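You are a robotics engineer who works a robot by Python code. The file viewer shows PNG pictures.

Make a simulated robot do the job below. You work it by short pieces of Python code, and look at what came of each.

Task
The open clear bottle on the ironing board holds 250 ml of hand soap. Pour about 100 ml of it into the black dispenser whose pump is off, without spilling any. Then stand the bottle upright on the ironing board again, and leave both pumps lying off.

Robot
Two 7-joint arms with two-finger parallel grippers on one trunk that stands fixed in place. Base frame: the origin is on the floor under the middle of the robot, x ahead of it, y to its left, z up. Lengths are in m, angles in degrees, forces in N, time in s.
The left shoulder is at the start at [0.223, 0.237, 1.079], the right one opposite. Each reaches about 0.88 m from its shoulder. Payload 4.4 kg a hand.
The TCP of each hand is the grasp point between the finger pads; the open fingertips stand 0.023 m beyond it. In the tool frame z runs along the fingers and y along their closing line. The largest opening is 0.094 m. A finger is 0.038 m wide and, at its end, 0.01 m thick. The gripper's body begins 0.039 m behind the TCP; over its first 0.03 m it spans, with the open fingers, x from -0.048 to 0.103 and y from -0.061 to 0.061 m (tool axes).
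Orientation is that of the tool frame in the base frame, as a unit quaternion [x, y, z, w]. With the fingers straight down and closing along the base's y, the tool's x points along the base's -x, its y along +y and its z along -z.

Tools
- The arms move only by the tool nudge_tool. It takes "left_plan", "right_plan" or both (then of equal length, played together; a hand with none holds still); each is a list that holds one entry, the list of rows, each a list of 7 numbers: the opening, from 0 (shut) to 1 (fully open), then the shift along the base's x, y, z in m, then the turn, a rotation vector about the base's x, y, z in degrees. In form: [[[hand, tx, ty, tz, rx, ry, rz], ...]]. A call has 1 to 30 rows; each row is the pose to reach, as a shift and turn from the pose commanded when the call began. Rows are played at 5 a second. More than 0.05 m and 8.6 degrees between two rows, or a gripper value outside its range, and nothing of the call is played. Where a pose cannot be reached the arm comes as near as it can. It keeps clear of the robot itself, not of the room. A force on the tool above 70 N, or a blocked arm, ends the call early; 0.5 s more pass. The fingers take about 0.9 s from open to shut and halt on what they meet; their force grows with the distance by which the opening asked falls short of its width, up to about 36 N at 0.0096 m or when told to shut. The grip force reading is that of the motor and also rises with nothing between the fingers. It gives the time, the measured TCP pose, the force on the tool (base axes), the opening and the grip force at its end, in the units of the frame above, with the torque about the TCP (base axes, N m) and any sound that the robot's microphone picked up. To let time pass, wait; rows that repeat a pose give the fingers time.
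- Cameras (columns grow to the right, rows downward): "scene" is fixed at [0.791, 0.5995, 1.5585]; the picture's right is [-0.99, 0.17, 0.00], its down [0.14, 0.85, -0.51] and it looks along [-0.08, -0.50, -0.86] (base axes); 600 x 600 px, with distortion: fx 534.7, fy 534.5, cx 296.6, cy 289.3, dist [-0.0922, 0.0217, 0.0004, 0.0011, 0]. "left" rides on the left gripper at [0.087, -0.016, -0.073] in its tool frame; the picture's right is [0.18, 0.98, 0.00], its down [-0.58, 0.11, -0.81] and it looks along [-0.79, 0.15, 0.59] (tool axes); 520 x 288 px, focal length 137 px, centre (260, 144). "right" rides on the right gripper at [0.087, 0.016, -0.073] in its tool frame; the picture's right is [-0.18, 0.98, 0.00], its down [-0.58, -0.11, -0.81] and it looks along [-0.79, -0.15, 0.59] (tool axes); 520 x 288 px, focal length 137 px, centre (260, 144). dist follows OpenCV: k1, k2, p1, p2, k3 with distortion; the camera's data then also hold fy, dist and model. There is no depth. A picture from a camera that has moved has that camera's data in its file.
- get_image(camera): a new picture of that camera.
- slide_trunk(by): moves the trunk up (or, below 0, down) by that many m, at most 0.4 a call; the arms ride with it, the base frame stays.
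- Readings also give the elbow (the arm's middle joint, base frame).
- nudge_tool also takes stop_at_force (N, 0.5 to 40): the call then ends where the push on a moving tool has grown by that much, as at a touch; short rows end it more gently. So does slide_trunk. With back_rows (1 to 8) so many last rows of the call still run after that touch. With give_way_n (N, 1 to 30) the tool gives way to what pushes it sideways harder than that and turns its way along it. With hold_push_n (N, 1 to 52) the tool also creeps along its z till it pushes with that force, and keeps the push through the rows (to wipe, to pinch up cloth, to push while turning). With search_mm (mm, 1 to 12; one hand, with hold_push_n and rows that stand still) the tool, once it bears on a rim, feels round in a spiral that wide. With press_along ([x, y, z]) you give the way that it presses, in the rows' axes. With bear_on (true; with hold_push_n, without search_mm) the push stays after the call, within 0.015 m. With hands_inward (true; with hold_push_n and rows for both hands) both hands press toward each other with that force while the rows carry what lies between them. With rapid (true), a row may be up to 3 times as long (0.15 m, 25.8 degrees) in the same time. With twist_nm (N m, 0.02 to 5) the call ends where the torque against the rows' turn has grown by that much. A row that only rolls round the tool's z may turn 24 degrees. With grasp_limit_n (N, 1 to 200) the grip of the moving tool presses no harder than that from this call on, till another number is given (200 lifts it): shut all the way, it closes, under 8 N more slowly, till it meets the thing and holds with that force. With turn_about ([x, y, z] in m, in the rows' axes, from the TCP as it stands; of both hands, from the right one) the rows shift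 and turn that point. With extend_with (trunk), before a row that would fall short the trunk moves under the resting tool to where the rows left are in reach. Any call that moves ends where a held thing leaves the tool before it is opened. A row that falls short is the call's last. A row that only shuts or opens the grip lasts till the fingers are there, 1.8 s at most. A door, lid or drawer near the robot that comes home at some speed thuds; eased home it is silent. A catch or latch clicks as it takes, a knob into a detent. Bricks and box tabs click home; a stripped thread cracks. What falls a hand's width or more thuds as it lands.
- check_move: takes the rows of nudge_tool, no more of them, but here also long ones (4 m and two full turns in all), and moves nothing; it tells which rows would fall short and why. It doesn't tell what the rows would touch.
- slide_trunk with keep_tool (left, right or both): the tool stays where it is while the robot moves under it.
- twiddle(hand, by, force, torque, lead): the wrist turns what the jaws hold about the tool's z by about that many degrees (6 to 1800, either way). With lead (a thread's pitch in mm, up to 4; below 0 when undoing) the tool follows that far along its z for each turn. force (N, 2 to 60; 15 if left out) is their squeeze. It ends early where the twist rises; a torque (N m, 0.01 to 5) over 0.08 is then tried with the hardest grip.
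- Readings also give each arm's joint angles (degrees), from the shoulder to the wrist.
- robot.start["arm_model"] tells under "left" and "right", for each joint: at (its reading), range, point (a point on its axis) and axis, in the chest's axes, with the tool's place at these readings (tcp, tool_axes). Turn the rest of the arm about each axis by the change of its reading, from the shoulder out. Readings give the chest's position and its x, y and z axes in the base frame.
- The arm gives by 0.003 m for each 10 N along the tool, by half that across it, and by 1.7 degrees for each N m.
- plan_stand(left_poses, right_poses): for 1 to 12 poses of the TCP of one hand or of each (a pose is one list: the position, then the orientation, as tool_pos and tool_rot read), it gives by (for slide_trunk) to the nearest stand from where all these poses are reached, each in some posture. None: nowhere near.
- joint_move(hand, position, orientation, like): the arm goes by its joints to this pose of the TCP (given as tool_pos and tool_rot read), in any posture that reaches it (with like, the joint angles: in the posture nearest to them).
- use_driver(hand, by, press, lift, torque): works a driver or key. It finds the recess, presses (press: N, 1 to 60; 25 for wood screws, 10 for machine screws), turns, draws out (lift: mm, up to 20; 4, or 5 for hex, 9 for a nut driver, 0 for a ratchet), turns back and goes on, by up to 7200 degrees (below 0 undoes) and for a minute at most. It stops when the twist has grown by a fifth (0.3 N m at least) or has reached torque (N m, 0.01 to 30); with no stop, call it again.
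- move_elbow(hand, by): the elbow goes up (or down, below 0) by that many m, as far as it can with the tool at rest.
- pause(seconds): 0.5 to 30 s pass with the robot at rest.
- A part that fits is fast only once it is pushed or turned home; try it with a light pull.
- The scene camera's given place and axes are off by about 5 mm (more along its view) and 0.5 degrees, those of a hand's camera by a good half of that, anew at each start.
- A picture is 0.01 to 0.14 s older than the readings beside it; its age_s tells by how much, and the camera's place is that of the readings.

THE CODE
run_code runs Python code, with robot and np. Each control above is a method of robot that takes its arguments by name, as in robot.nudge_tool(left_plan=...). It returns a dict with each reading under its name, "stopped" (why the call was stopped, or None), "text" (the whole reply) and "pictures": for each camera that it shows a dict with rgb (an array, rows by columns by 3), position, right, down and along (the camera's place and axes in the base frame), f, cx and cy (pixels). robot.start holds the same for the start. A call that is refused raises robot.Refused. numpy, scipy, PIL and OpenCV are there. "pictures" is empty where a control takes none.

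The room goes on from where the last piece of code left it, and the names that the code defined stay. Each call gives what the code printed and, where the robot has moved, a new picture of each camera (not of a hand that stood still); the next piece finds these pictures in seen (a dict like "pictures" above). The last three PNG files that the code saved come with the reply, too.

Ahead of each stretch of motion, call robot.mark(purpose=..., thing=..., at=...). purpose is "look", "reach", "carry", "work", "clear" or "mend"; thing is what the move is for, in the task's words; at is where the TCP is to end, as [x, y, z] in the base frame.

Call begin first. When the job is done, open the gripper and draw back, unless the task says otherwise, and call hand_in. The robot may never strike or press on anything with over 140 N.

Request:
begin()

```text
The code runs in /workdir/runs/start0.
t: 0.0
left_tool_pos: [0.5058, 0.1996, 1.0968]
left_tool_rot: [0.0, 1.0, 0.001, 0.0]
left_wrist_force: [0.0, 0.9, 0.2]
left_torque: [0.05, -0.02, 0.02]
left_finger_gap: 0.0941
left_gripper_force: 0.1
left_joint angles: [103.9, 75.6, -29.0, 134.6, 117.9, -113.4, 90.0]
left_elbow: [0.4788, 0.5093, 1.1085]
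right_tool_pos: [0.4884, -0.2176, 0.9998]
right_tool_rot: [0.0, 1.0, 0.0, 0.0]
right_wrist_force: [-0.1, 0.2, -0.1]
right_torque: [-0.02, 0.0, 0.0]
right_finger_gap: 0.0941
right_gripper_force: 0.1
right_joint angles: [79.6, 71.0, -17.8, 143.8, 104.6, -115.2, 89.1]
right_elbow: [0.4512, -0.5251, 1.0057]
trunk travel left (down, up): [-0.089, 0.299]
chest position: [0.1741, -0.0003, 1.0813]
chest axes: [[0.8313, -0.0002, -0.5559], [0.0002, 1.0, 0.0], [0.5559, -0.0001, 0.8313]]
at 0 s; pictures: scene, right, left
```

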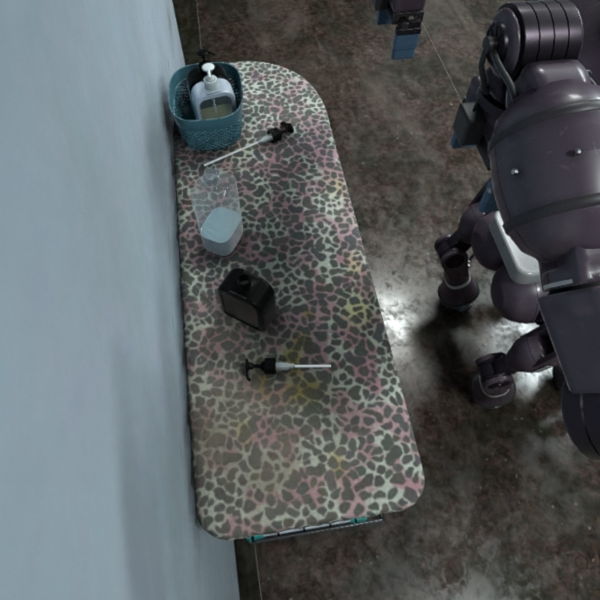

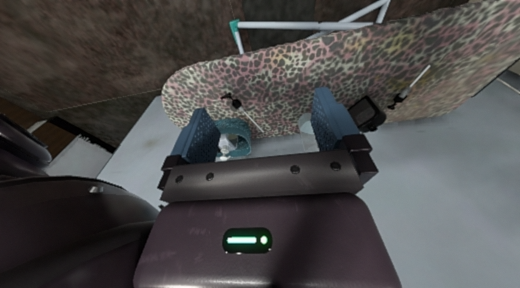

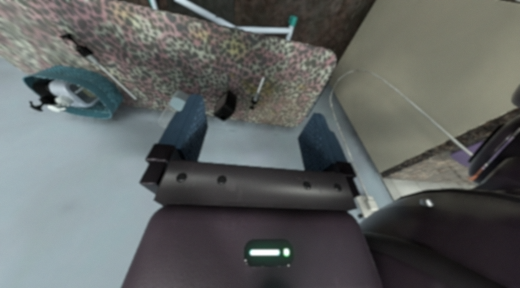

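```python
import numpy as np, cv2
from PIL import Image
S=robot.start
print(S.keys())
for k,p in S['pictures'].items():
    print(k,{a:(b if a!='rgb' else b.shape) for a,b in p.items()})
print(S['arm_model'])
def crop(p,x0,y0,x1,y1,s,name,gain=1.0):
    im=p['rgb'][y0:y1,x0:x1]
    im=cv2.resize(im,None,fx=s,fy=s,interpolation=cv2.INTER_CUBIC)
    im=np.clip(im.astype(float)*gain,0,255).astype(np.uint8)
    Image.fromarray(im).save(name)
P0=S['pictures']
crop(P0['scene'],160,140,320,340,6,'a.png',1.3)
crop(P0['right'],260,40,460,180,5,'b.png',1.2)
crop(P0['left'],110,40,290,160,6,'c.png',1.2)
```

```text
dict_keys(['stopped', 'text', 't', 'left_tool_pos', 'left_tool_rot', 'left_wrist_force', 'left_torque', 'left_finger_gap', 'left_gripper_force', 'left_joint angles', 'left_elbow', 'right_tool_pos', 'right_tool_rot', 'right_wrist_force', 'right_torque', 'right_finger_gap', 'right_gripper_force', 'right_joint angles', 'right_elbow', 'trunk travel left (down, up)', 'chest position', 'chest axes', 'pictures', 'arm_model'])
scene {'position': array([0.791 , 0.5995, 1.5585]), 'right': array([-0.9862,  0.1656,  0.    ]), 'down': array([ 0.1427,  0.8499, -0.5073]), 'along': array([-0.084 , -0.5003, -0.8618]), 'f': 534.7, 'cx': 296.6, 'cy': 289.3, 'fy': 534.5, 'dist': array([-0.0922,  0.0217,  0.0004,  0.0011,  0.    ]), 'model': 'radial', 'age_s': 0.125, 'rgb': (600, 600, 3)}
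right {'position': array([ 0.3994, -0.2009,  1.0723]), 'right': array([ 0.1863,  0.9825, -0.0015]), 'down': array([ 0.5821, -0.1091,  0.8057]), 'along': array([ 0.7915, -0.1511, -0.5923]), 'f': 136.7, 'cx': 260.0, 'cy': 144.0, 'age_s': 0.122, 'rgb': (288, 520, 3)}
left {'position': array([0.4188, 0.1848, 1.1698]), 'right': array([-0.1835,  0.983 ,  0.    ]), 'down': array([0.5799, 0.1082, 0.8075]), 'along': array([ 0.7938,  0.1482, -0.5899]), 'f': 136.7, 'cx': 260.0, 'cy': 144.0, 'age_s': 0.104, 'rgb': (288, 520, 3)}
{'left': {'at': [103.93, 75.57, -29.04, 134.58, 117.88, -113.43, 90.0], 'range': [[-66.0, 170.0], [-23.0, 147.0], [-147.0, 147.0], [2.0, 144.0], [-164.0, 164.0], [-115.0, 115.0], [-172.0, 172.0]], 'point': [[0.02, 0.1708, 0.0], [0.0412, 0.2368, 0.0259], [0.0984, 0.324, 0.0677], [0.2377, 0.5108, 0.1916], [0.229, 0.4152, 0.255], [0.177, 0.1996, 0.3326], [0.2076, 0.1996, 0.2869]], 'axis': [[0.0, -0.9553, -0.2955], [-0.2408, -0.2868, 0.9272], [-0.5088, -0.7763, -0.3723], [0.8395, -0.3516, -0.4143], [0.2212, 0.9176, -0.3303], [-0.8313, 0.0003, -0.5559], [-0.5559, -0.0001, 0.8313]], 'slides': [False, False, False, False, False, False, False], 'tcp': [0.2671, 0.1996, 0.198], 'tool_axes': [[-0.8313, 0.0002, -0.5559], [0.0001, 1.0, 0.0002], [0.5559, 0.0001, -0.8313]]}, 'right': {'at': [79.63, 71.05, -17.76, 143.81, 104.59, -115.16, 89.1], 'range': [[-66.0, 170.0], [-23.0, 147.0], [-147.0, 147.0], [2.0, 144.0], [-164.0, 164.0], [-115.0, 115.0], [-172.0, 172.0]], 'point': [[0.02, -0.1708, 0.0], [0.0415, -0.2395, 0.0171], [0.1067, -0.3297, 0.0325], [0.2718, -0.5263, 0.0938], [0.2685, -0.4301, 0.1568], [0.2159, -0.2173, 0.2417], [0.2464, -0.2174, 0.1959]], 'axis': [[0.0, -0.9553, 0.2955], [-0.18, -0.2907, -0.9397], [0.5801, -0.8029, 0.1372], [-0.7016, -0.407, 0.585], [-0.2239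, 0.9052, 0.3612], [0.8315, -0.016, 0.5553], [0.5554, -0.0005, -0.8316]], 'slides': [False, False, False, False, False, False, False], 'tcp': [0.3059, -0.2174, 0.107], 'tool_axes': [[-0.8316, 0.0002, -0.5554], [0.0005, 1.0, -0.0003], [0.5554, -0.0005, -0.8316]]}}
at 0 s; pictures: a.png, b.png, c.png
```

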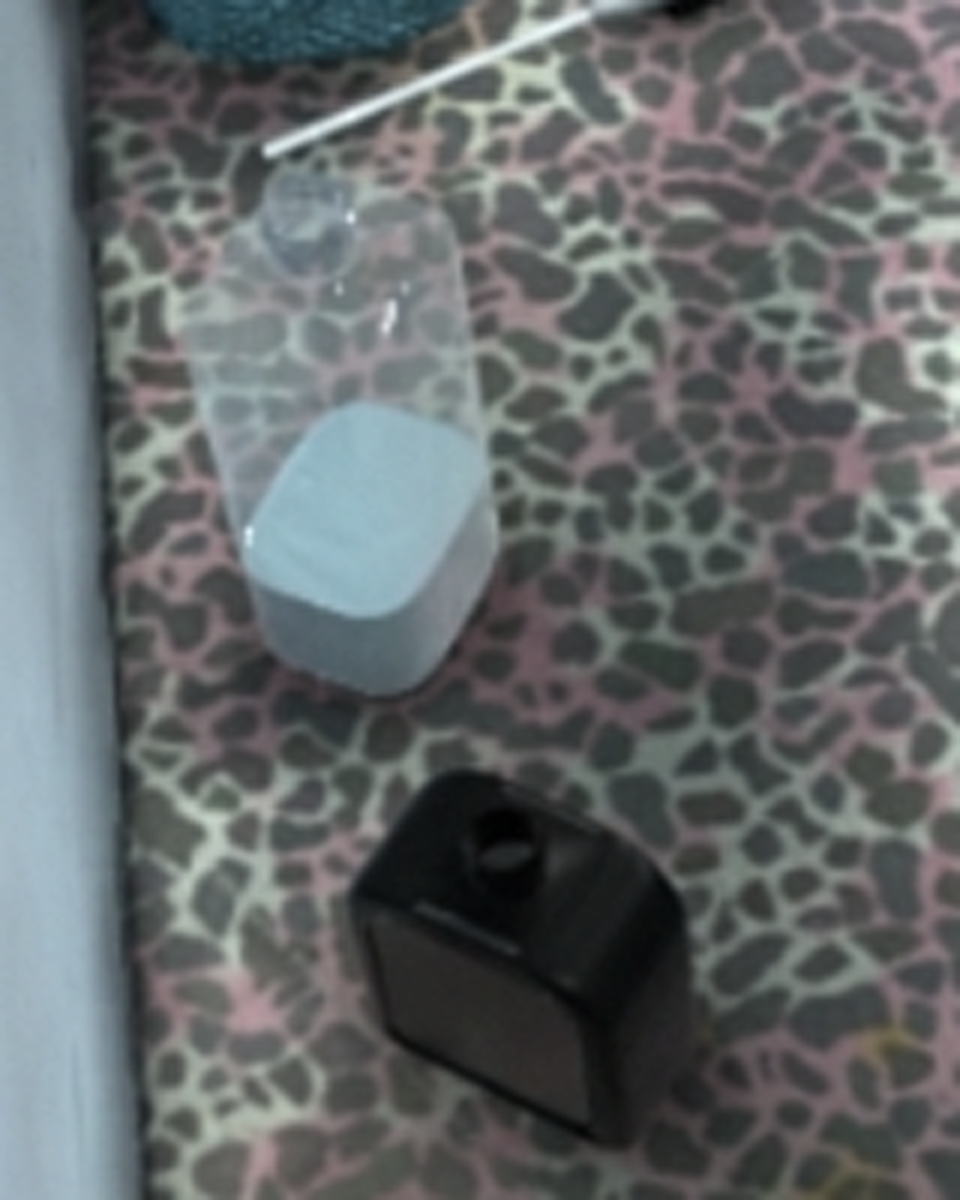

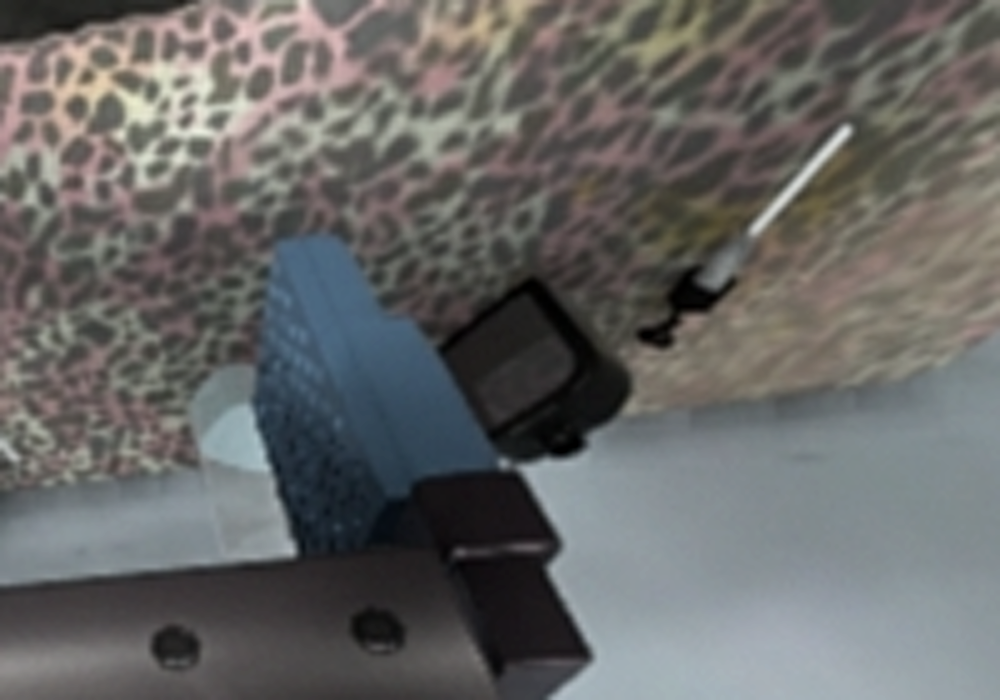

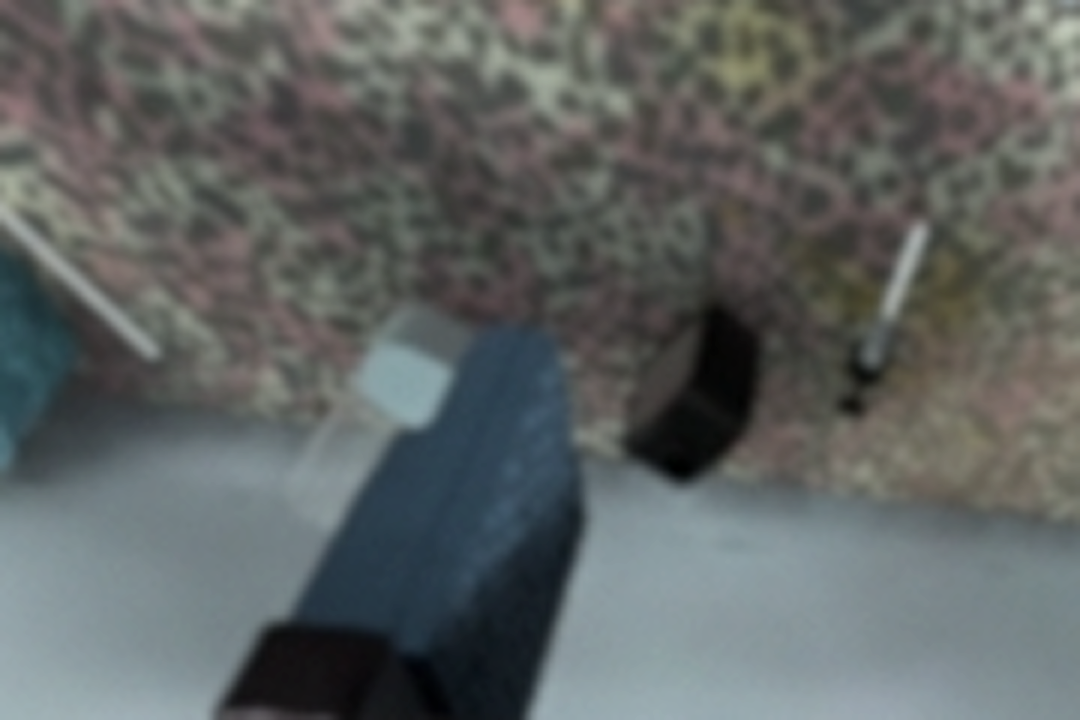

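```python
from scipy.spatial.transform import Rotation as Rot
from scipy.optimize import least_squares
def KD(p):
    K=np.array([[p['f'],0,p['cx']],[0,p.get('fy',p['f']),p['cy']],[0,0,1.]])
    D=np.array(p.get('dist',np.zeros(5)),float)
    return K,D
def ray(p,u,v):
    K,D=KD(p)
    x,y=cv2.undistortPoints(np.array([[[u,v]]],float),K,D)[0,0]
    d=x*p['right']+y*p['down']+p['along']
    return np.array(p['position'],float),d/np.linalg.norm(d)
def proj(p,X):
    X=np.atleast_2d(X)-p['position']
    c=np.stack([X@p['right'],X@p['down'],X@p['along']],1)
    K,D=KD(p)
    x=c[:,0]/c[:,2];y=c[:,1]/c[:,2];r2=x*x+y*y
    k=1+D[0]*r2+D[1]*r2*r2+D[4]*r2**3
    xd=x*k+2*D[2]*x*y+D[3]*(r2+2*x*x); yd=y*k+D[2]*(r2+2*y*y)+2*D[3]*x*y
    return np.stack([K[0,0]*xd+K[0,2],K[1,1]*yd+K[1,2]],1)
def tri(obs):
    A=np.zeros((3,3));b=np.zeros(3);rs=[]
    for p,u,v in obs:
        o,d=ray(p,u,v);M=np.eye(3)-np.outer(d,d);A+=M;b+=M@o;rs.append((o,d))
    X=np.linalg.solve(A,b)
    return X,[np.linalg.norm(np.cross(X-o,d)) for o,d in rs]
def onz(p,u,v,z):
    o,d=ray(p,u,v);return o+d*(z-o[2])/d[2]
def uc(x0,y0,s,u,v): return (x0+(u+.5)/s-.5,y0+(v+.5)/s-.5)
np.set_printoptions(precision=4,suppress=True)
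sc,ri,le=P0['scene'],P0['right'],P0['left']
def avg(cam,n=8):
    ps=[robot.get_image(camera=cam)['pictures'][cam] for i in range(n)]
    p=dict(ps[0]);p['rgbf']=np.mean([q['rgb'].astype(float) for q in ps],0);p['rgb']=np.clip(p['rgbf']+.5,0,255).astype(np.uint8);return p
sc=avg('scene');ri=avg('right');le=avg('left')
print('tube tip1',tri([(sc,331,366.5),(ri,*uc(260,40,5,850,127)),(le,*uc(110,40,6,920,225))]))
print('tube tip2',tri([(sc,*uc(160,140,6,266,153)),(le,*uc(110,40,6,157,357))]))
print('disp mouth',tri([(sc,*uc(160,140,6,503,838)),(ri,*uc(260,40,5,567,447))]))
def crop(p,x0,y0,x1,y1,s,name,gamma=1.0,pts=None):
    im=p.get('rgbf',p['rgb']).astype(np.float32)[y0:y1,x0:x1]
    im=cv2.resize(im,None,fx=s,fy=s,interpolation=cv2.INTER_CUBIC)
    im=(255*(np.clip(im,0,255)/255)**gamma).astype(np.uint8).copy()
    if pts is not None:
        for q in pts:
            cv2.circle(im,(int(round((q[0]-x0+.5)*s-.5)),int(round((q[1]-y0+.5)*s-.5))),1,(255,0,0),-1)
    Image.fromarray(im).save(name)
crop(sc,210,255,290,335,12,'a.png',0.5)
crop(sc,180,155,260,265,10,'b.png',0.9)
crop(ri,335,85,400,140,14,'c.png',0.5)
```

```text
tube tip1 (array([0.6726, 0.2451, 0.6588]), [np.float64(0.004010643247704442), np.float64(0.004809196700125411), np.float64(0.0077504962174370085)])
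tube tip2 (array([ 0.8558, -0.2581,  0.6843]), [np.float64(0.0002752893644964527), np.float64(0.0002752893644962982)])
disp mouth (array([0.8006, 0.1037, 0.7634]), [np.float64(0.001536624663950479), np.float64(0.0015366246639501935)])
at 0 s; pictures: a.png, b.png, c.png
```

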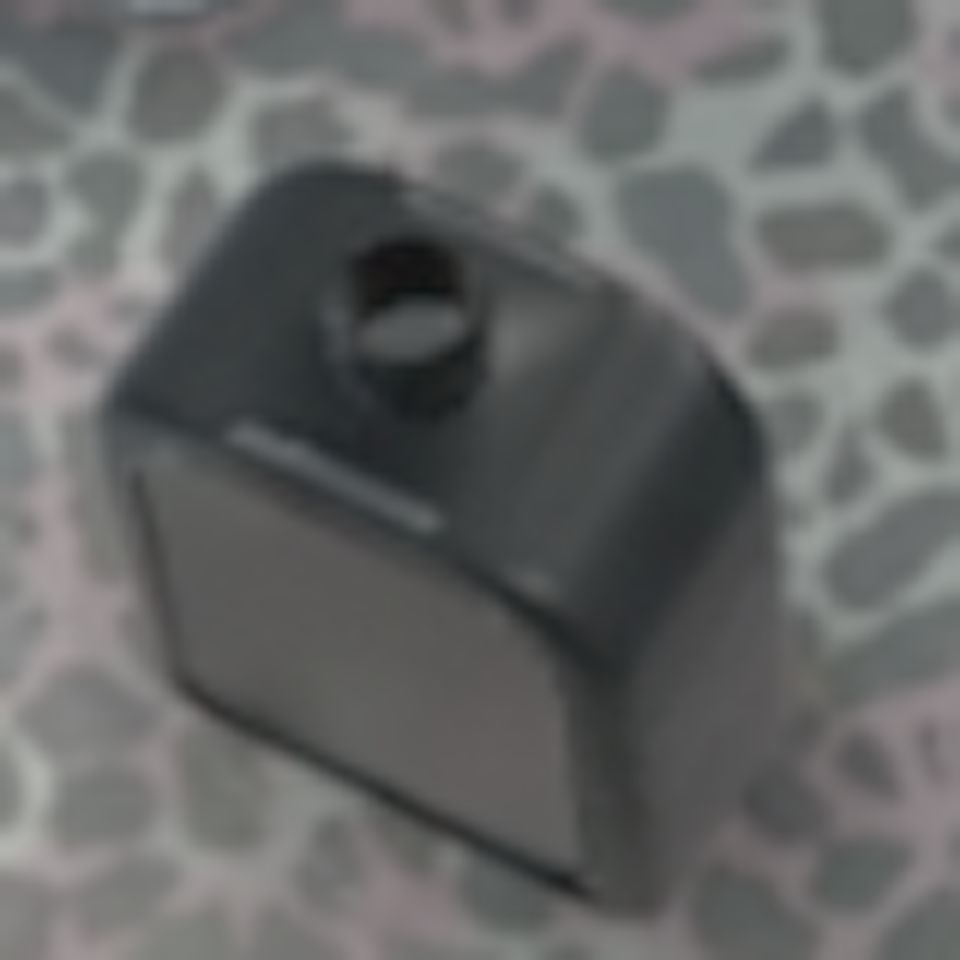

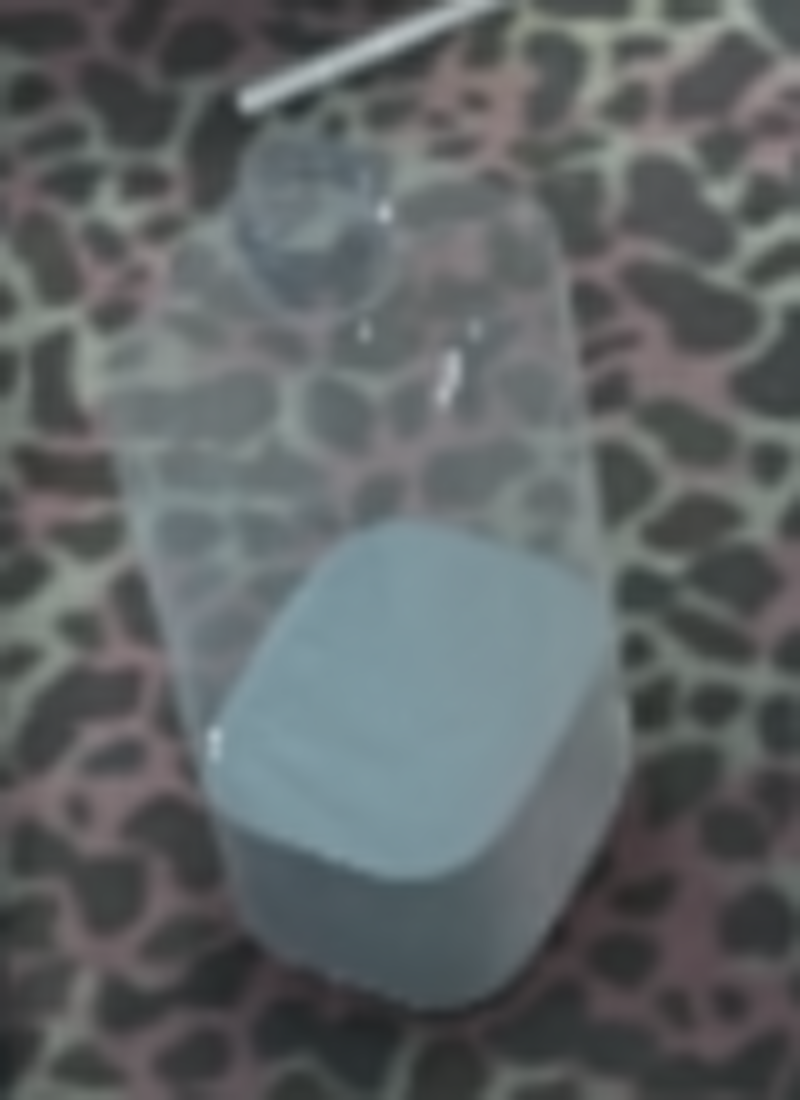

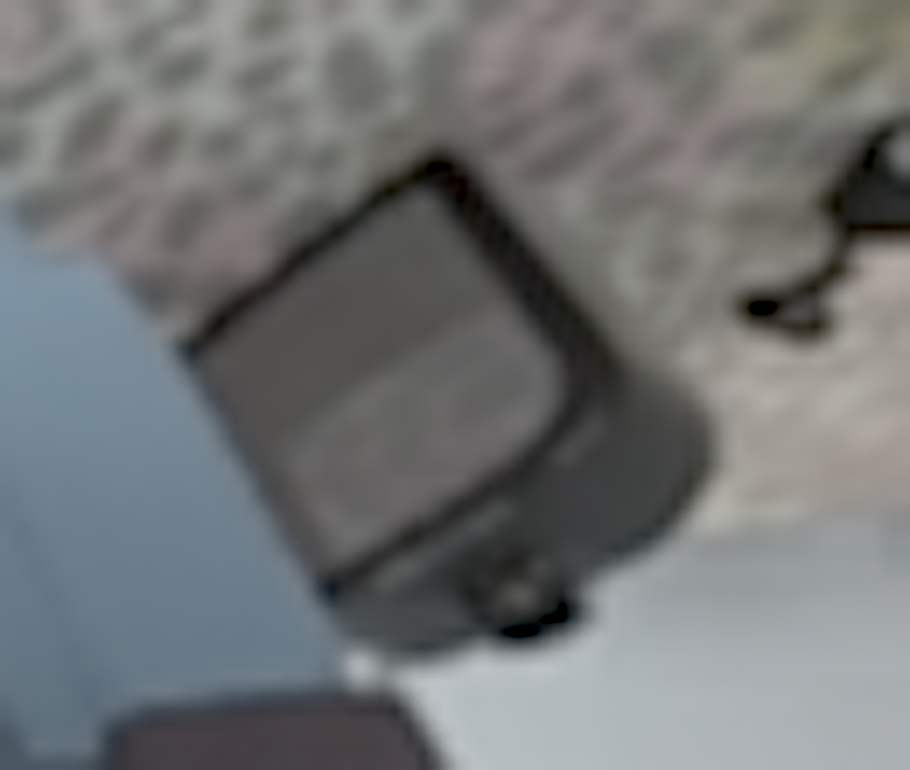

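```python
def ortho(p,z,x0=0.45,x1=1.0,y0=-0.7,y1=0.6,res=0.002):
    xs=np.arange(x1,x0,-res);ys=np.arange(y1,y0,-res)
    X,Y=np.meshgrid(xs,ys,indexing='ij')
    W=np.stack([X.ravel(),Y.ravel(),np.full(X.size,z)],1)
    uv=proj(p,W).reshape(X.shape+(2,)).astype(np.float32)
    dep=((W-p['position'])@p['along']).reshape(X.shape)
    uv[dep<0.02]=-10
    return cv2.remap(p.get('rgbf',p['rgb']).astype(np.float32),uv[...,0],uv[...,1],cv2.INTER_CUBIC)
def hp(im,s1=1.5,s2=6):
    g=im.mean(2);return cv2.GaussianBlur(g,(0,0),s1)-cv2.GaussianBlur(g,(0,0),s2)
for z in np.arange(0.63,0.70,0.004):
    a,b,c=[hp(ortho(p,z,0.6,0.72,-0.25,0.15)) for p in (sc,ri,le)]
    n=lambda a,b:(a*b).sum()/np.sqrt((a*a).sum()*(b*b).sum())
    print(round(z,3),round(n(a,b),3),round(n(a,c),3),round(n(b,c),3))
Image.fromarray(np.clip(np.vstack([ortho(p,0.66,res=0.0013) for p in (sc,ri,le)]),0,255).astype(np.uint8)).save('a.png')
```

```text
0.63 0.005 0.049 -0.106
0.634 -0.16 -0.022 -0.141
0.638 0.034 -0.126 -0.205
0.642 0.582 -0.226 -0.267
0.646 0.737 -0.267 -0.279
0.65 0.365 -0.197 -0.22
0.654 0.023 0.008 -0.12
0.658 -0.034 0.294 -0.03
0.662 0.046 0.555 0.024
0.666 0.035 0.672 0.032
0.67 -0.017 0.597 -0.005
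0.674 0.005 0.382 -0.046
0.678 -0.023 0.133 -0.06
0.682 -0.047 -0.051 -0.059
0.686 0.026 -0.124 -0.059
0.69 0.072 -0.105 -0.062
0.694 0.064 -0.047 -0.059
0.698 0.092 -0.004 -0.035
at 0 s; pictures: a.png
```

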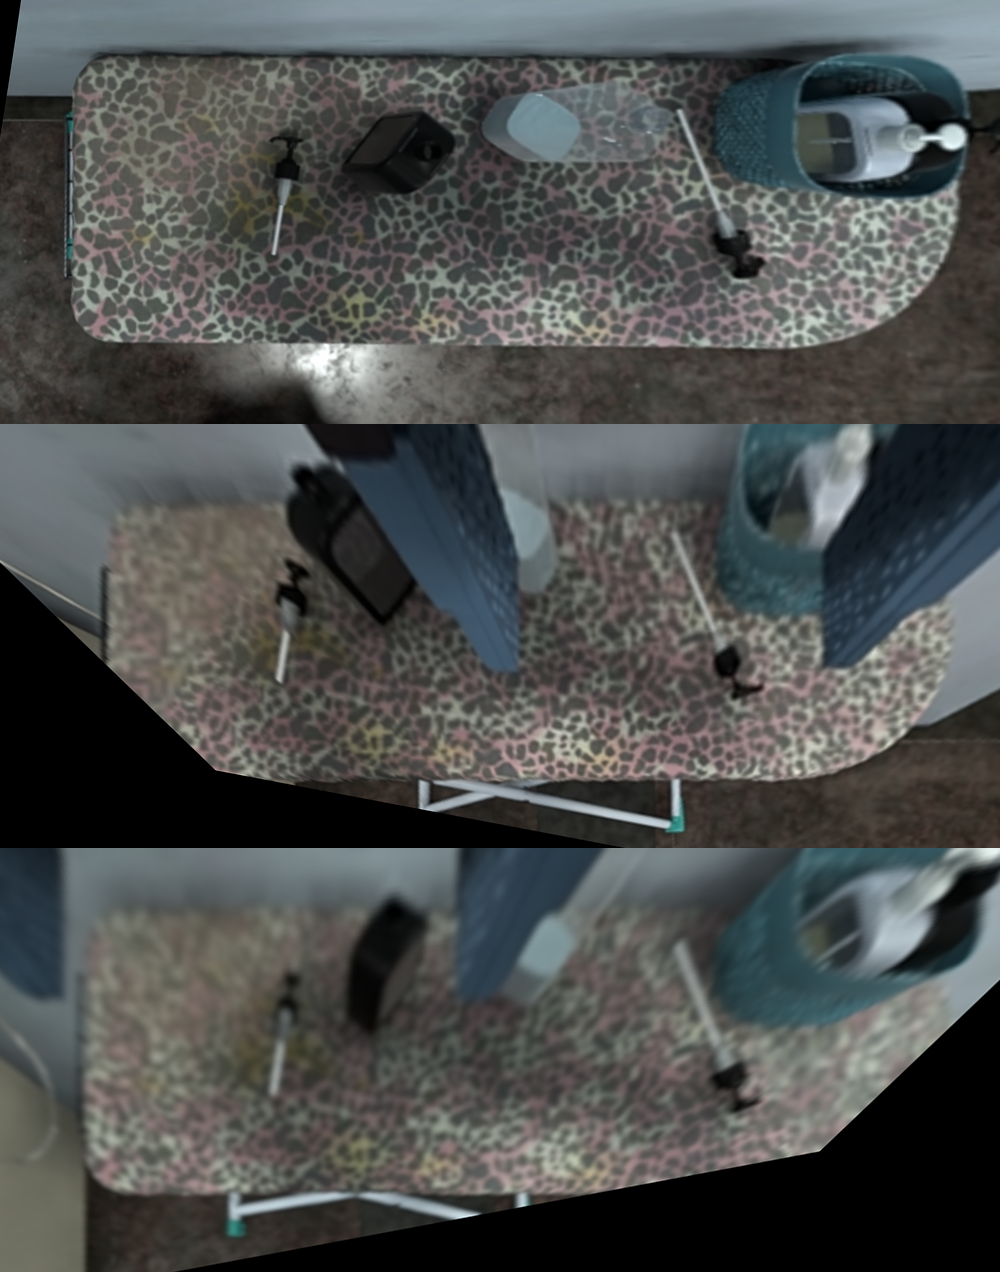

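```python
def adj(p,d):
    # d: 3 shift (camera axes), 3 rot (camera axes, deg)
    A=np.stack([p['right'],p['down'],p['along']],1)
    U,_,Vt=np.linalg.svd(A);A=U@Vt
    A2=A@Rot.from_rotvec(np.radians(d[3:6])).as_matrix()
    q=dict(p);q['position']=p['position']+A@d[:3];q['right'],q['down'],q['along']=A2.T
    return q
def match(pa,pb,z,pts,half=0.03,srch=0.02,res=0.001,thr=0.6,s1=1.5):
    out=[]
    for (x,y) in pts:
        W=np.array([[x+i*half,y+j*half,z] for i in(-1,1) for j in(-1,1)])
        ok=True
        for p in (pa,pb):
            uv=proj(p,W);h,w=p['rgb'].shape[:2]
            if (uv<2).any() or (uv[:,0]>w-3).any() or (uv[:,1]>h-3).any() or ((W-p['position'])@p['along']<0.02).any(): ok=False
        if not ok: continue
        R=half+srch+1e-6
        A=hp(ortho(pa,z,x-R,x+R,y-R,y+R,res),s1,8);B=hp(ortho(pb,z,x-R,x+R,y-R,y+R,res),s1,8)
        n=int(round(srch/res));T=A[n:-n,n:-n]
        C=cv2.matchTemplate(B,T,cv2.TM_CCOEFF_NORMED)
        i,j=np.unravel_index(C.argmax(),C.shape)
        if C[i,j]<thr or i in(0,C.shape[0]-1) or j in(0,C.shape[1]-1): continue
        di=.5*(C[i-1,j]-C[i+1,j])/(C[i-1,j]-2*C[i,j]+C[i+1,j]);dj=.5*(C[i,j-1]-C[i,j+1])/(C[i,j-1]-2*C[i,j]+C[i,j+1])
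        Xb=[x-(i+di-n)*res,y-(j+dj-n)*res,z]
        out.append((proj(pa,[x,y,z])[0],proj(pb,Xb)[0],C[i,j]))
    return out
grid=[(x,y) for x in np.arange(0.59,0.90,0.03) for y in np.arange(-0.56,0.47,0.03)]
Mr=match(sc,ri,0.645,grid);Ml=match(sc,le,0.655,grid,s1=2.5)
print(len(Mr),len(Ml))
views=[('right',ri,Mr),('left',le,Ml)]
def onzv(p,uv,z):
    K,D=KD(p)
    n=cv2.undistortPoints(np.array(uv,float).reshape(-1,1,2),K,D)[:,0]
    d=n[:,:1]*p['right']+n[:,1:]*p['down']+p['along']
    return p['position']+d*((z-p['position'][2])/d[:,2])[:,None]
def BA(views,z0=0.65,sig=0.3,zprior=None):
    def f(v):
        z=v[0];s=adj(sc,v[1:7]);r=[]
        for k,(nm,p,M) in enumerate(views):
            q=adj(adj(p,v[7:13] if nm=='right' else v[13:19]),v[19+6*k:25+6*k])
            X=onzv(s,[m[0] for m in M],z)
            e=(proj(q,X)-np.array([m[1] for m in M])).ravel()/sig
            r.append(np.sign(e)*np.sqrt(np.log1p(e*e)))
        r.append(v[1:7]/np.array([.004,.004,.007,.4,.4,.4]))
        r.append(v[7:19]/np.tile([.002,.002,.003,.25,.25,.25],2))
        r.append(v[19:]/np.tile([.0003,.0003,.0003,.04,.04,.04],len(views)))
        if zprior: r.append([(z-zprior[0])/zprior[1]])
        return np.concatenate(r)
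    v0=np.zeros(19+6*len(views));v0[0]=z0
    s=least_squares(f,v0,x_scale=np.r_[.01,np.tile([.003]*3+[.3]*3,3+len(views))])
    C=np.linalg.inv(s.jac.T@s.jac)
    print('z',s.x[0],'sd',np.sqrt(C[0,0]),'med res',np.median(np.abs(s.fun))*sig)
    for i,n in ((1,'scene'),(7,'right'),(13,'left')): print(n,s.x[i:i+6],np.sqrt(np.diag(C))[i:i+6])
    return s.x
V=BA(views)
scA,riA,leA=adj(sc,V[1:7]),adj(ri,V[7:13]),adj(le,V[13:19])
print('tube tip1',tri([(scA,331,366.5),(riA,*uc(260,40,5,850,127)),(leA,*uc(110,40,6,920,225))]))
print('disp mouth',tri([(scA,*uc(210,255,12,408,300)),(riA,*uc(335,85,14,532,612))]))
```

```text
231 238
z 0.6377110676933959 sd 0.0029775103207145596 med res 0.04725395253645832
scene [ 0.0004  0.0046  0.0014 -0.0975 -0.5967 -0.0669] [0.0026 0.0023 0.0039 0.0453 0.0903 0.1302]
right [ 0.0002  0.0023  0.0002 -0.2628 -0.2169  0.2676] [0.0018 0.0015 0.002  0.0769 0.1226 0.0935]
left [-0.0005 -0.0019 -0.0015  0.1889  0.1248  0.256 ] [0.0016 0.0015 0.0019 0.0936 0.1278 0.0958]
tube tip1 (array([0.6791, 0.248 , 0.6529]), [np.float64(0.0011018012885228056), np.float64(0.0005543247459103811), np.float64(0.0014080568630273386)])
disp mouth (array([0.8112, 0.1066, 0.7588]), [np.float64(0.0007868347731369285), np.float64(0.0007868347731371306)])
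at 0 s; pictures: none, as the robot has not moved
```

```python
zb=V[0]
B=lambda u,v:uc(180,155,10,u,v)
f0=onz(scA,*B(435,1008),zb+0.002);print('front bottom',f0)
for z in (0.68,0.685,0.69,0.695): print(z,onz(scA,*B(410,882),z))
cont=[(410,520),(470,535),(540,563),(600,595),(614,625),(600,675),(550,760),(500,835),(460,870),(410,882),(350,873),(290,852),(235,822),(210,780),(220,735),(270,655),(320,578),(360,535)]
for z in (0.688,):
    C=np.array([onz(scA,*B(*c),z) for c in cont]);print(cv2.minAreaRect((C[:,:2]*1000).astype(np.float32)),cv2.contourArea((C[:,:2]*1000).astype(np.float32)))
for z in (0.82,0.83,0.84,0.85,0.86,0.87): print(z,onz(scA,*B(308,190),z))
crop(ri,280,95,340,165,14,'a.png',1.0)
crop(le,145,80,205,145,14,'b.png',1.0)
o=ortho(scA,0.688,0.74,0.94,-0.2,0.0,0.00025);Image.fromarray(np.clip(o*1.3,0,255).astype(np.uint8)).save('c.png')
# wall
for uv in [(178,230),(186,380),(196,500)]: print('board back edge',onz(scA,*uv,zb))
for uv in [(240,598),(234,545),(178,5)]: print('wall foot',onz(scA,*uv,0))
for uv in [(345,180),(385,330),(422,470)]: print('board front edge',onz(scA,*uv,zb))
```

```text
front bottom [ 0.8504 -0.0337  0.6397]
0.68 [ 0.8501 -0.0371  0.68  ]
0.685 [ 0.8497 -0.0334  0.685 ]
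0.69 [ 0.8494 -0.0297  0.69  ]
0.695 [ 0.849  -0.0261  0.695 ]
((845.1489868164062, -76.11370849609375), (86.11018371582031, 65.2606430053711), 57.43962860107422) 5110.821640530485
0.82 [ 0.8461 -0.0942  0.82  ]
0.83 [ 0.8453 -0.0847  0.83  ]
0.84 [ 0.8446 -0.0752  0.84  ]
0.85 [ 0.8438 -0.0658  0.85  ]
0.86 [ 0.8431 -0.0563  0.86  ]
0.87 [ 0.8423 -0.0468  0.87  ]
board back edge [ 0.9407 -0.117   0.6377]
board back edge [0.9426 0.2267 0.6377]
board back edge [0.94   0.4392 0.6377]
wall foot [0.9505 0.5879 0.    ]
wall foot [0.9514 0.4576 0.    ]
wall foot [ 0.9914 -2.0757  0.    ]
board front edge [ 0.5589 -0.1954  0.6377]
board front edge [0.5612 0.187  0.6377]
board front edge [0.5618 0.4519 0.6377]
at 0 s; pictures: a.png, b.png, c.png
```

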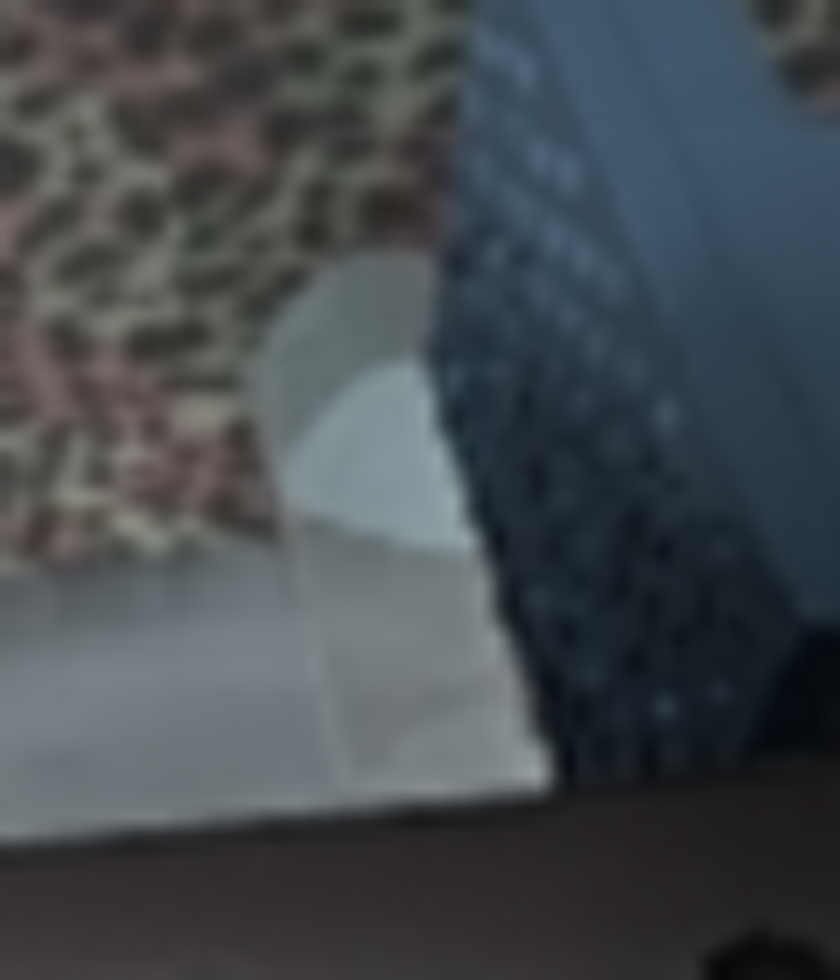

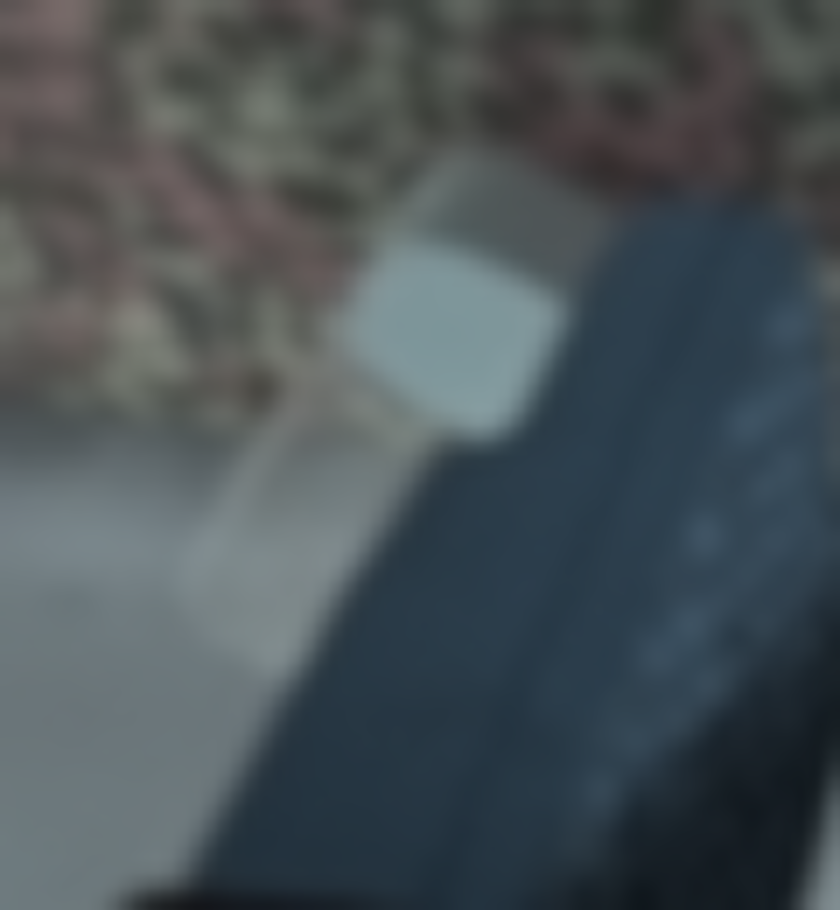

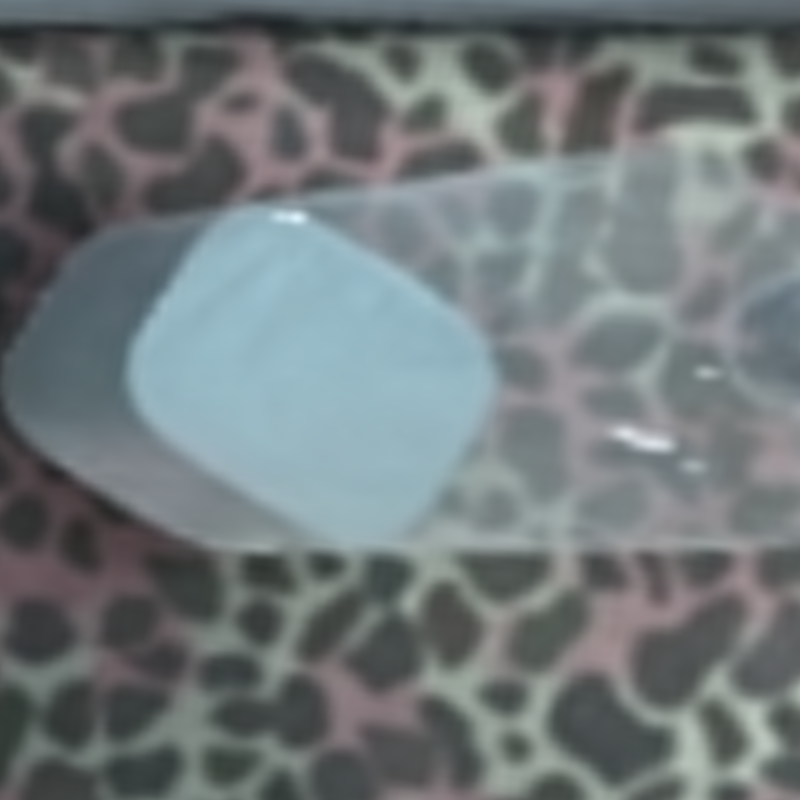

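```python
AM=S['arm_model']['right']
def fk(q,st=S,AM=AM):
    Cp=np.array(st['chest position']);CA=np.array(st['chest axes']).T
    R=np.eye(3);t=np.zeros(3);pts=[]
    for i in range(7):
        p=np.array(AM['point'][i]);a=np.array(AM['axis'][i]);a=a/np.linalg.norm(a)
        pts.append(R@p+t)
        Ri=Rot.from_rotvec(a*np.radians(q[i]-AM['at'][i])).as_matrix()
        t=R@(p-Ri@p)+t;R=R@Ri
    tcp=R@np.array(AM['tcp'])+t;T=R@np.array(AM['tool_axes']).T
    return CA@tcp+Cp,CA@T,np.array(pts)@CA.T+Cp
q0=np.array(S['right_joint angles']);print(fk(q0))
def side(h,roll=0,pitch=0):
    h=np.radians(h);z=np.array([np.cos(h),np.sin(h),0]);x=np.array([0,0,1.]);y=np.cross(z,x)
    R=np.stack([x,y,z],1)
    return Rot.from_rotvec(-z*np.radians(roll)).as_matrix()@R@Rot.from_rotvec([0,-np.radians(pitch),0]).as_matrix()
lo,hi=np.array(AM['range']).T
def ik(p,R,qi,w=1e-4,st=S):
    def f(q):
        a,b,_=fk(q,st);return np.r_[(a-p)*3,Rot.from_matrix(b@R.T).as_rotvec(),w*(q-qi)]
    s=least_squares(f,np.clip(qi,lo+.1,hi-.1),bounds=(lo,hi));return s.x,np.linalg.norm(s.fun[:6])
rng=np.random.default_rng(0)
for nm,p,R in [('grasp',[0.839,-0.087,0.772],side(57.4)),('pour',[0.83,0.045,0.79],side(18,100))]:
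    print(nm)
    for k in range(14):
        qi=np.r_[q0[:4]+rng.normal(0,25,4)-[0,20,0,40],rng.uniform(lo[4:],hi[4:])]
        q,e=ik(np.array(p),R,qi)
        if e<0.01: print(q.round(0),fk(q)[2][3].round(3),fk(q)[2][5].round(3))
crop(sc,340,0,600,260,4,'a.png',0.7)
crop(sc,150,30,320,180,6,'b.png',0.8)
print(onz(scA,205,151,zb),onz(scA,238,142,zb),onz(scA,243,130,zb))
for z in (0.72,0.74,0.76,0.78): print(z,onz(scA,200,122,z),onz(scA,238,112,z),onz(scA,243,95,z))
```

```text
(array([ 0.4877, -0.2177,  0.9999]), array([[-1.0001, -0.0001, -0.0021],
       [-0.0001,  1.    , -0.0011],
       [ 0.0021, -0.0011, -1.0001]]), array([[ 0.1907, -0.1711,  1.0702],
       [ 0.218 , -0.2398,  1.0724],
       [ 0.2808, -0.33  ,  1.0489],
       [ 0.4522, -0.5265,  1.0078],
       [ 0.4845, -0.4303,  1.062 ],
       [ 0.488 , -0.2175,  1.1619],
       [ 0.4879, -0.2177,  1.1068]]))
grasp
[ 66.  38. -33.  74. 144. -25.  81.] [ 0.45  -0.39   0.817] [ 0.752 -0.223  0.772]
[  68.   40.  -37.   74.  -28.   24. -104.] [ 0.456 -0.397  0.827] [ 0.752 -0.223  0.772]
[  78.   49.  -60.   74. -159.  -23.   41.] [ 0.49  -0.421  0.887] [ 0.752 -0.223  0.772]
[ 60.  20.  -4.  73. -80.  43. -79.] [ 0.414 -0.301  0.757] [ 0.752 -0.223  0.772]
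[ 63.  33. -24.  74. -53.  30. -89.] [ 0.436 -0.367  0.794] [ 0.752 -0.223  0.772]
[ 64.  34. -26.  74. -49.  28. -91.] [ 0.44  -0.374  0.8  ] [ 0.752 -0.223  0.772]
[  72.   45.  -47.   74.   -6.   22. -120.] [ 0.471 -0.411  0.854] [ 0.752 -0.223  0.772]
[  89.   52.  -80.   75.   53.   30. -160.] [ 0.52 -0.42  0.94] [ 0.752 -0.223  0.772]
[ 63.  33. -24.  74. -54.  30. -89.] [ 0.436 -0.366  0.793] [ 0.752 -0.223  0.772]
[ 61.   8.  14.  73.  83. -56. 101.] [ 0.406 -0.234  0.746] [ 0.752 -0.223  0.772]
[  76.   48.  -57.   74. -164.  -22.   44.] [ 0.486 -0.419  0.88 ] [ 0.752 -0.223  0.772]
[ 60.  22.  -7.  73. 103. -41. 100.] [ 0.416 -0.313  0.761] [ 0.752 -0.224  0.772]
pour
[ 69.  20. -42.  81. 133.  36. -19.] [ 0.456 -0.273  0.783] [ 0.676 -0.005  0.79 ]
[  89.   33.  -76.   82.  -38.  -54. -172.] [ 0.54  -0.308  0.891] [ 0.676 -0.005  0.79 ]
[ 59. -18.   9.  81.  13. -13.  45.] [ 0.339 -0.079  0.754] [ 0.676 -0.005  0.79 ]
[  90.   33.  -77.   82.  -38.  -55. -171.] [ 0.543 -0.308  0.896] [ 0.676 -0.005  0.79 ]
[ 78.  28. -58.  81. 136.  45.  -5.] [ 0.499 -0.301  0.831] [ 0.676 -0.005  0.79 ]
[ 60. -23.  17.  81.  28. -15.  24.] [ 0.333 -0.053  0.767] [ 0.676 -0.005  0.79 ]
[ 59. -18.   9.  81.  12. -13.  47.] [ 0.339 -0.081  0.754] [ 0.676 -0.005  0.79 ]
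[  59.  -19.   10.   81. -164.   13. -139.] [ 0.338 -0.075  0.756] [ 0.676 -0.005  0.79 ]
[  59.  -19.   10.   81. -164.   13. -138.] [ 0.338 -0.075  0.756] [ 0.676 -0.005  0.79 ]
[ 61.   4. -19.  81. -43. -22. 131.] [ 0.392 -0.198  0.741] [ 0.676 -0.005  0.79 ]
[ 59.  -2. -12.  81. -35. -17. 116.] [ 0.373 -0.167  0.737] [ 0.676 -0.005  0.79 ]
[ 58.  -7.  -5.  80. 156.  14. -82.] [ 0.36  -0.139  0.739] [ 0.676 -0.005  0.79 ]
[ 69.  20. -41.  81. 133.  36. -20.] [ 0.454 -0.272  0.782] [ 0.676 -0.005  0.79 ]
[ 58. -10.  -2.  80. 164.  13. -94.] [ 0.354 -0.124  0.741] [ 0.676 -0.005  0.79 ]
[ 0.8671 -0.3414  0.6377] [ 0.7865 -0.3573  0.6377] [ 0.7704 -0.3962  0.6377]
0.72 [ 0.8655 -0.3499  0.72  ] [ 0.7774 -0.3674  0.72  ] [ 0.76   -0.4239  0.72  ]
0.74 [ 0.8637 -0.3271  0.74  ] [ 0.7777 -0.3441  0.74  ] [ 0.7607 -0.3993  0.74  ]
0.76 [ 0.8619 -0.3043  0.76  ] [ 0.778  -0.3209  0.76  ] [ 0.7615 -0.3747  0.76  ]
0.78 [ 0.8602 -0.2815  0.78  ] [ 0.7784 -0.2976  0.78  ] [ 0.7622 -0.3501  0.78  ]
at 0 s; pictures: a.png, b.png
```

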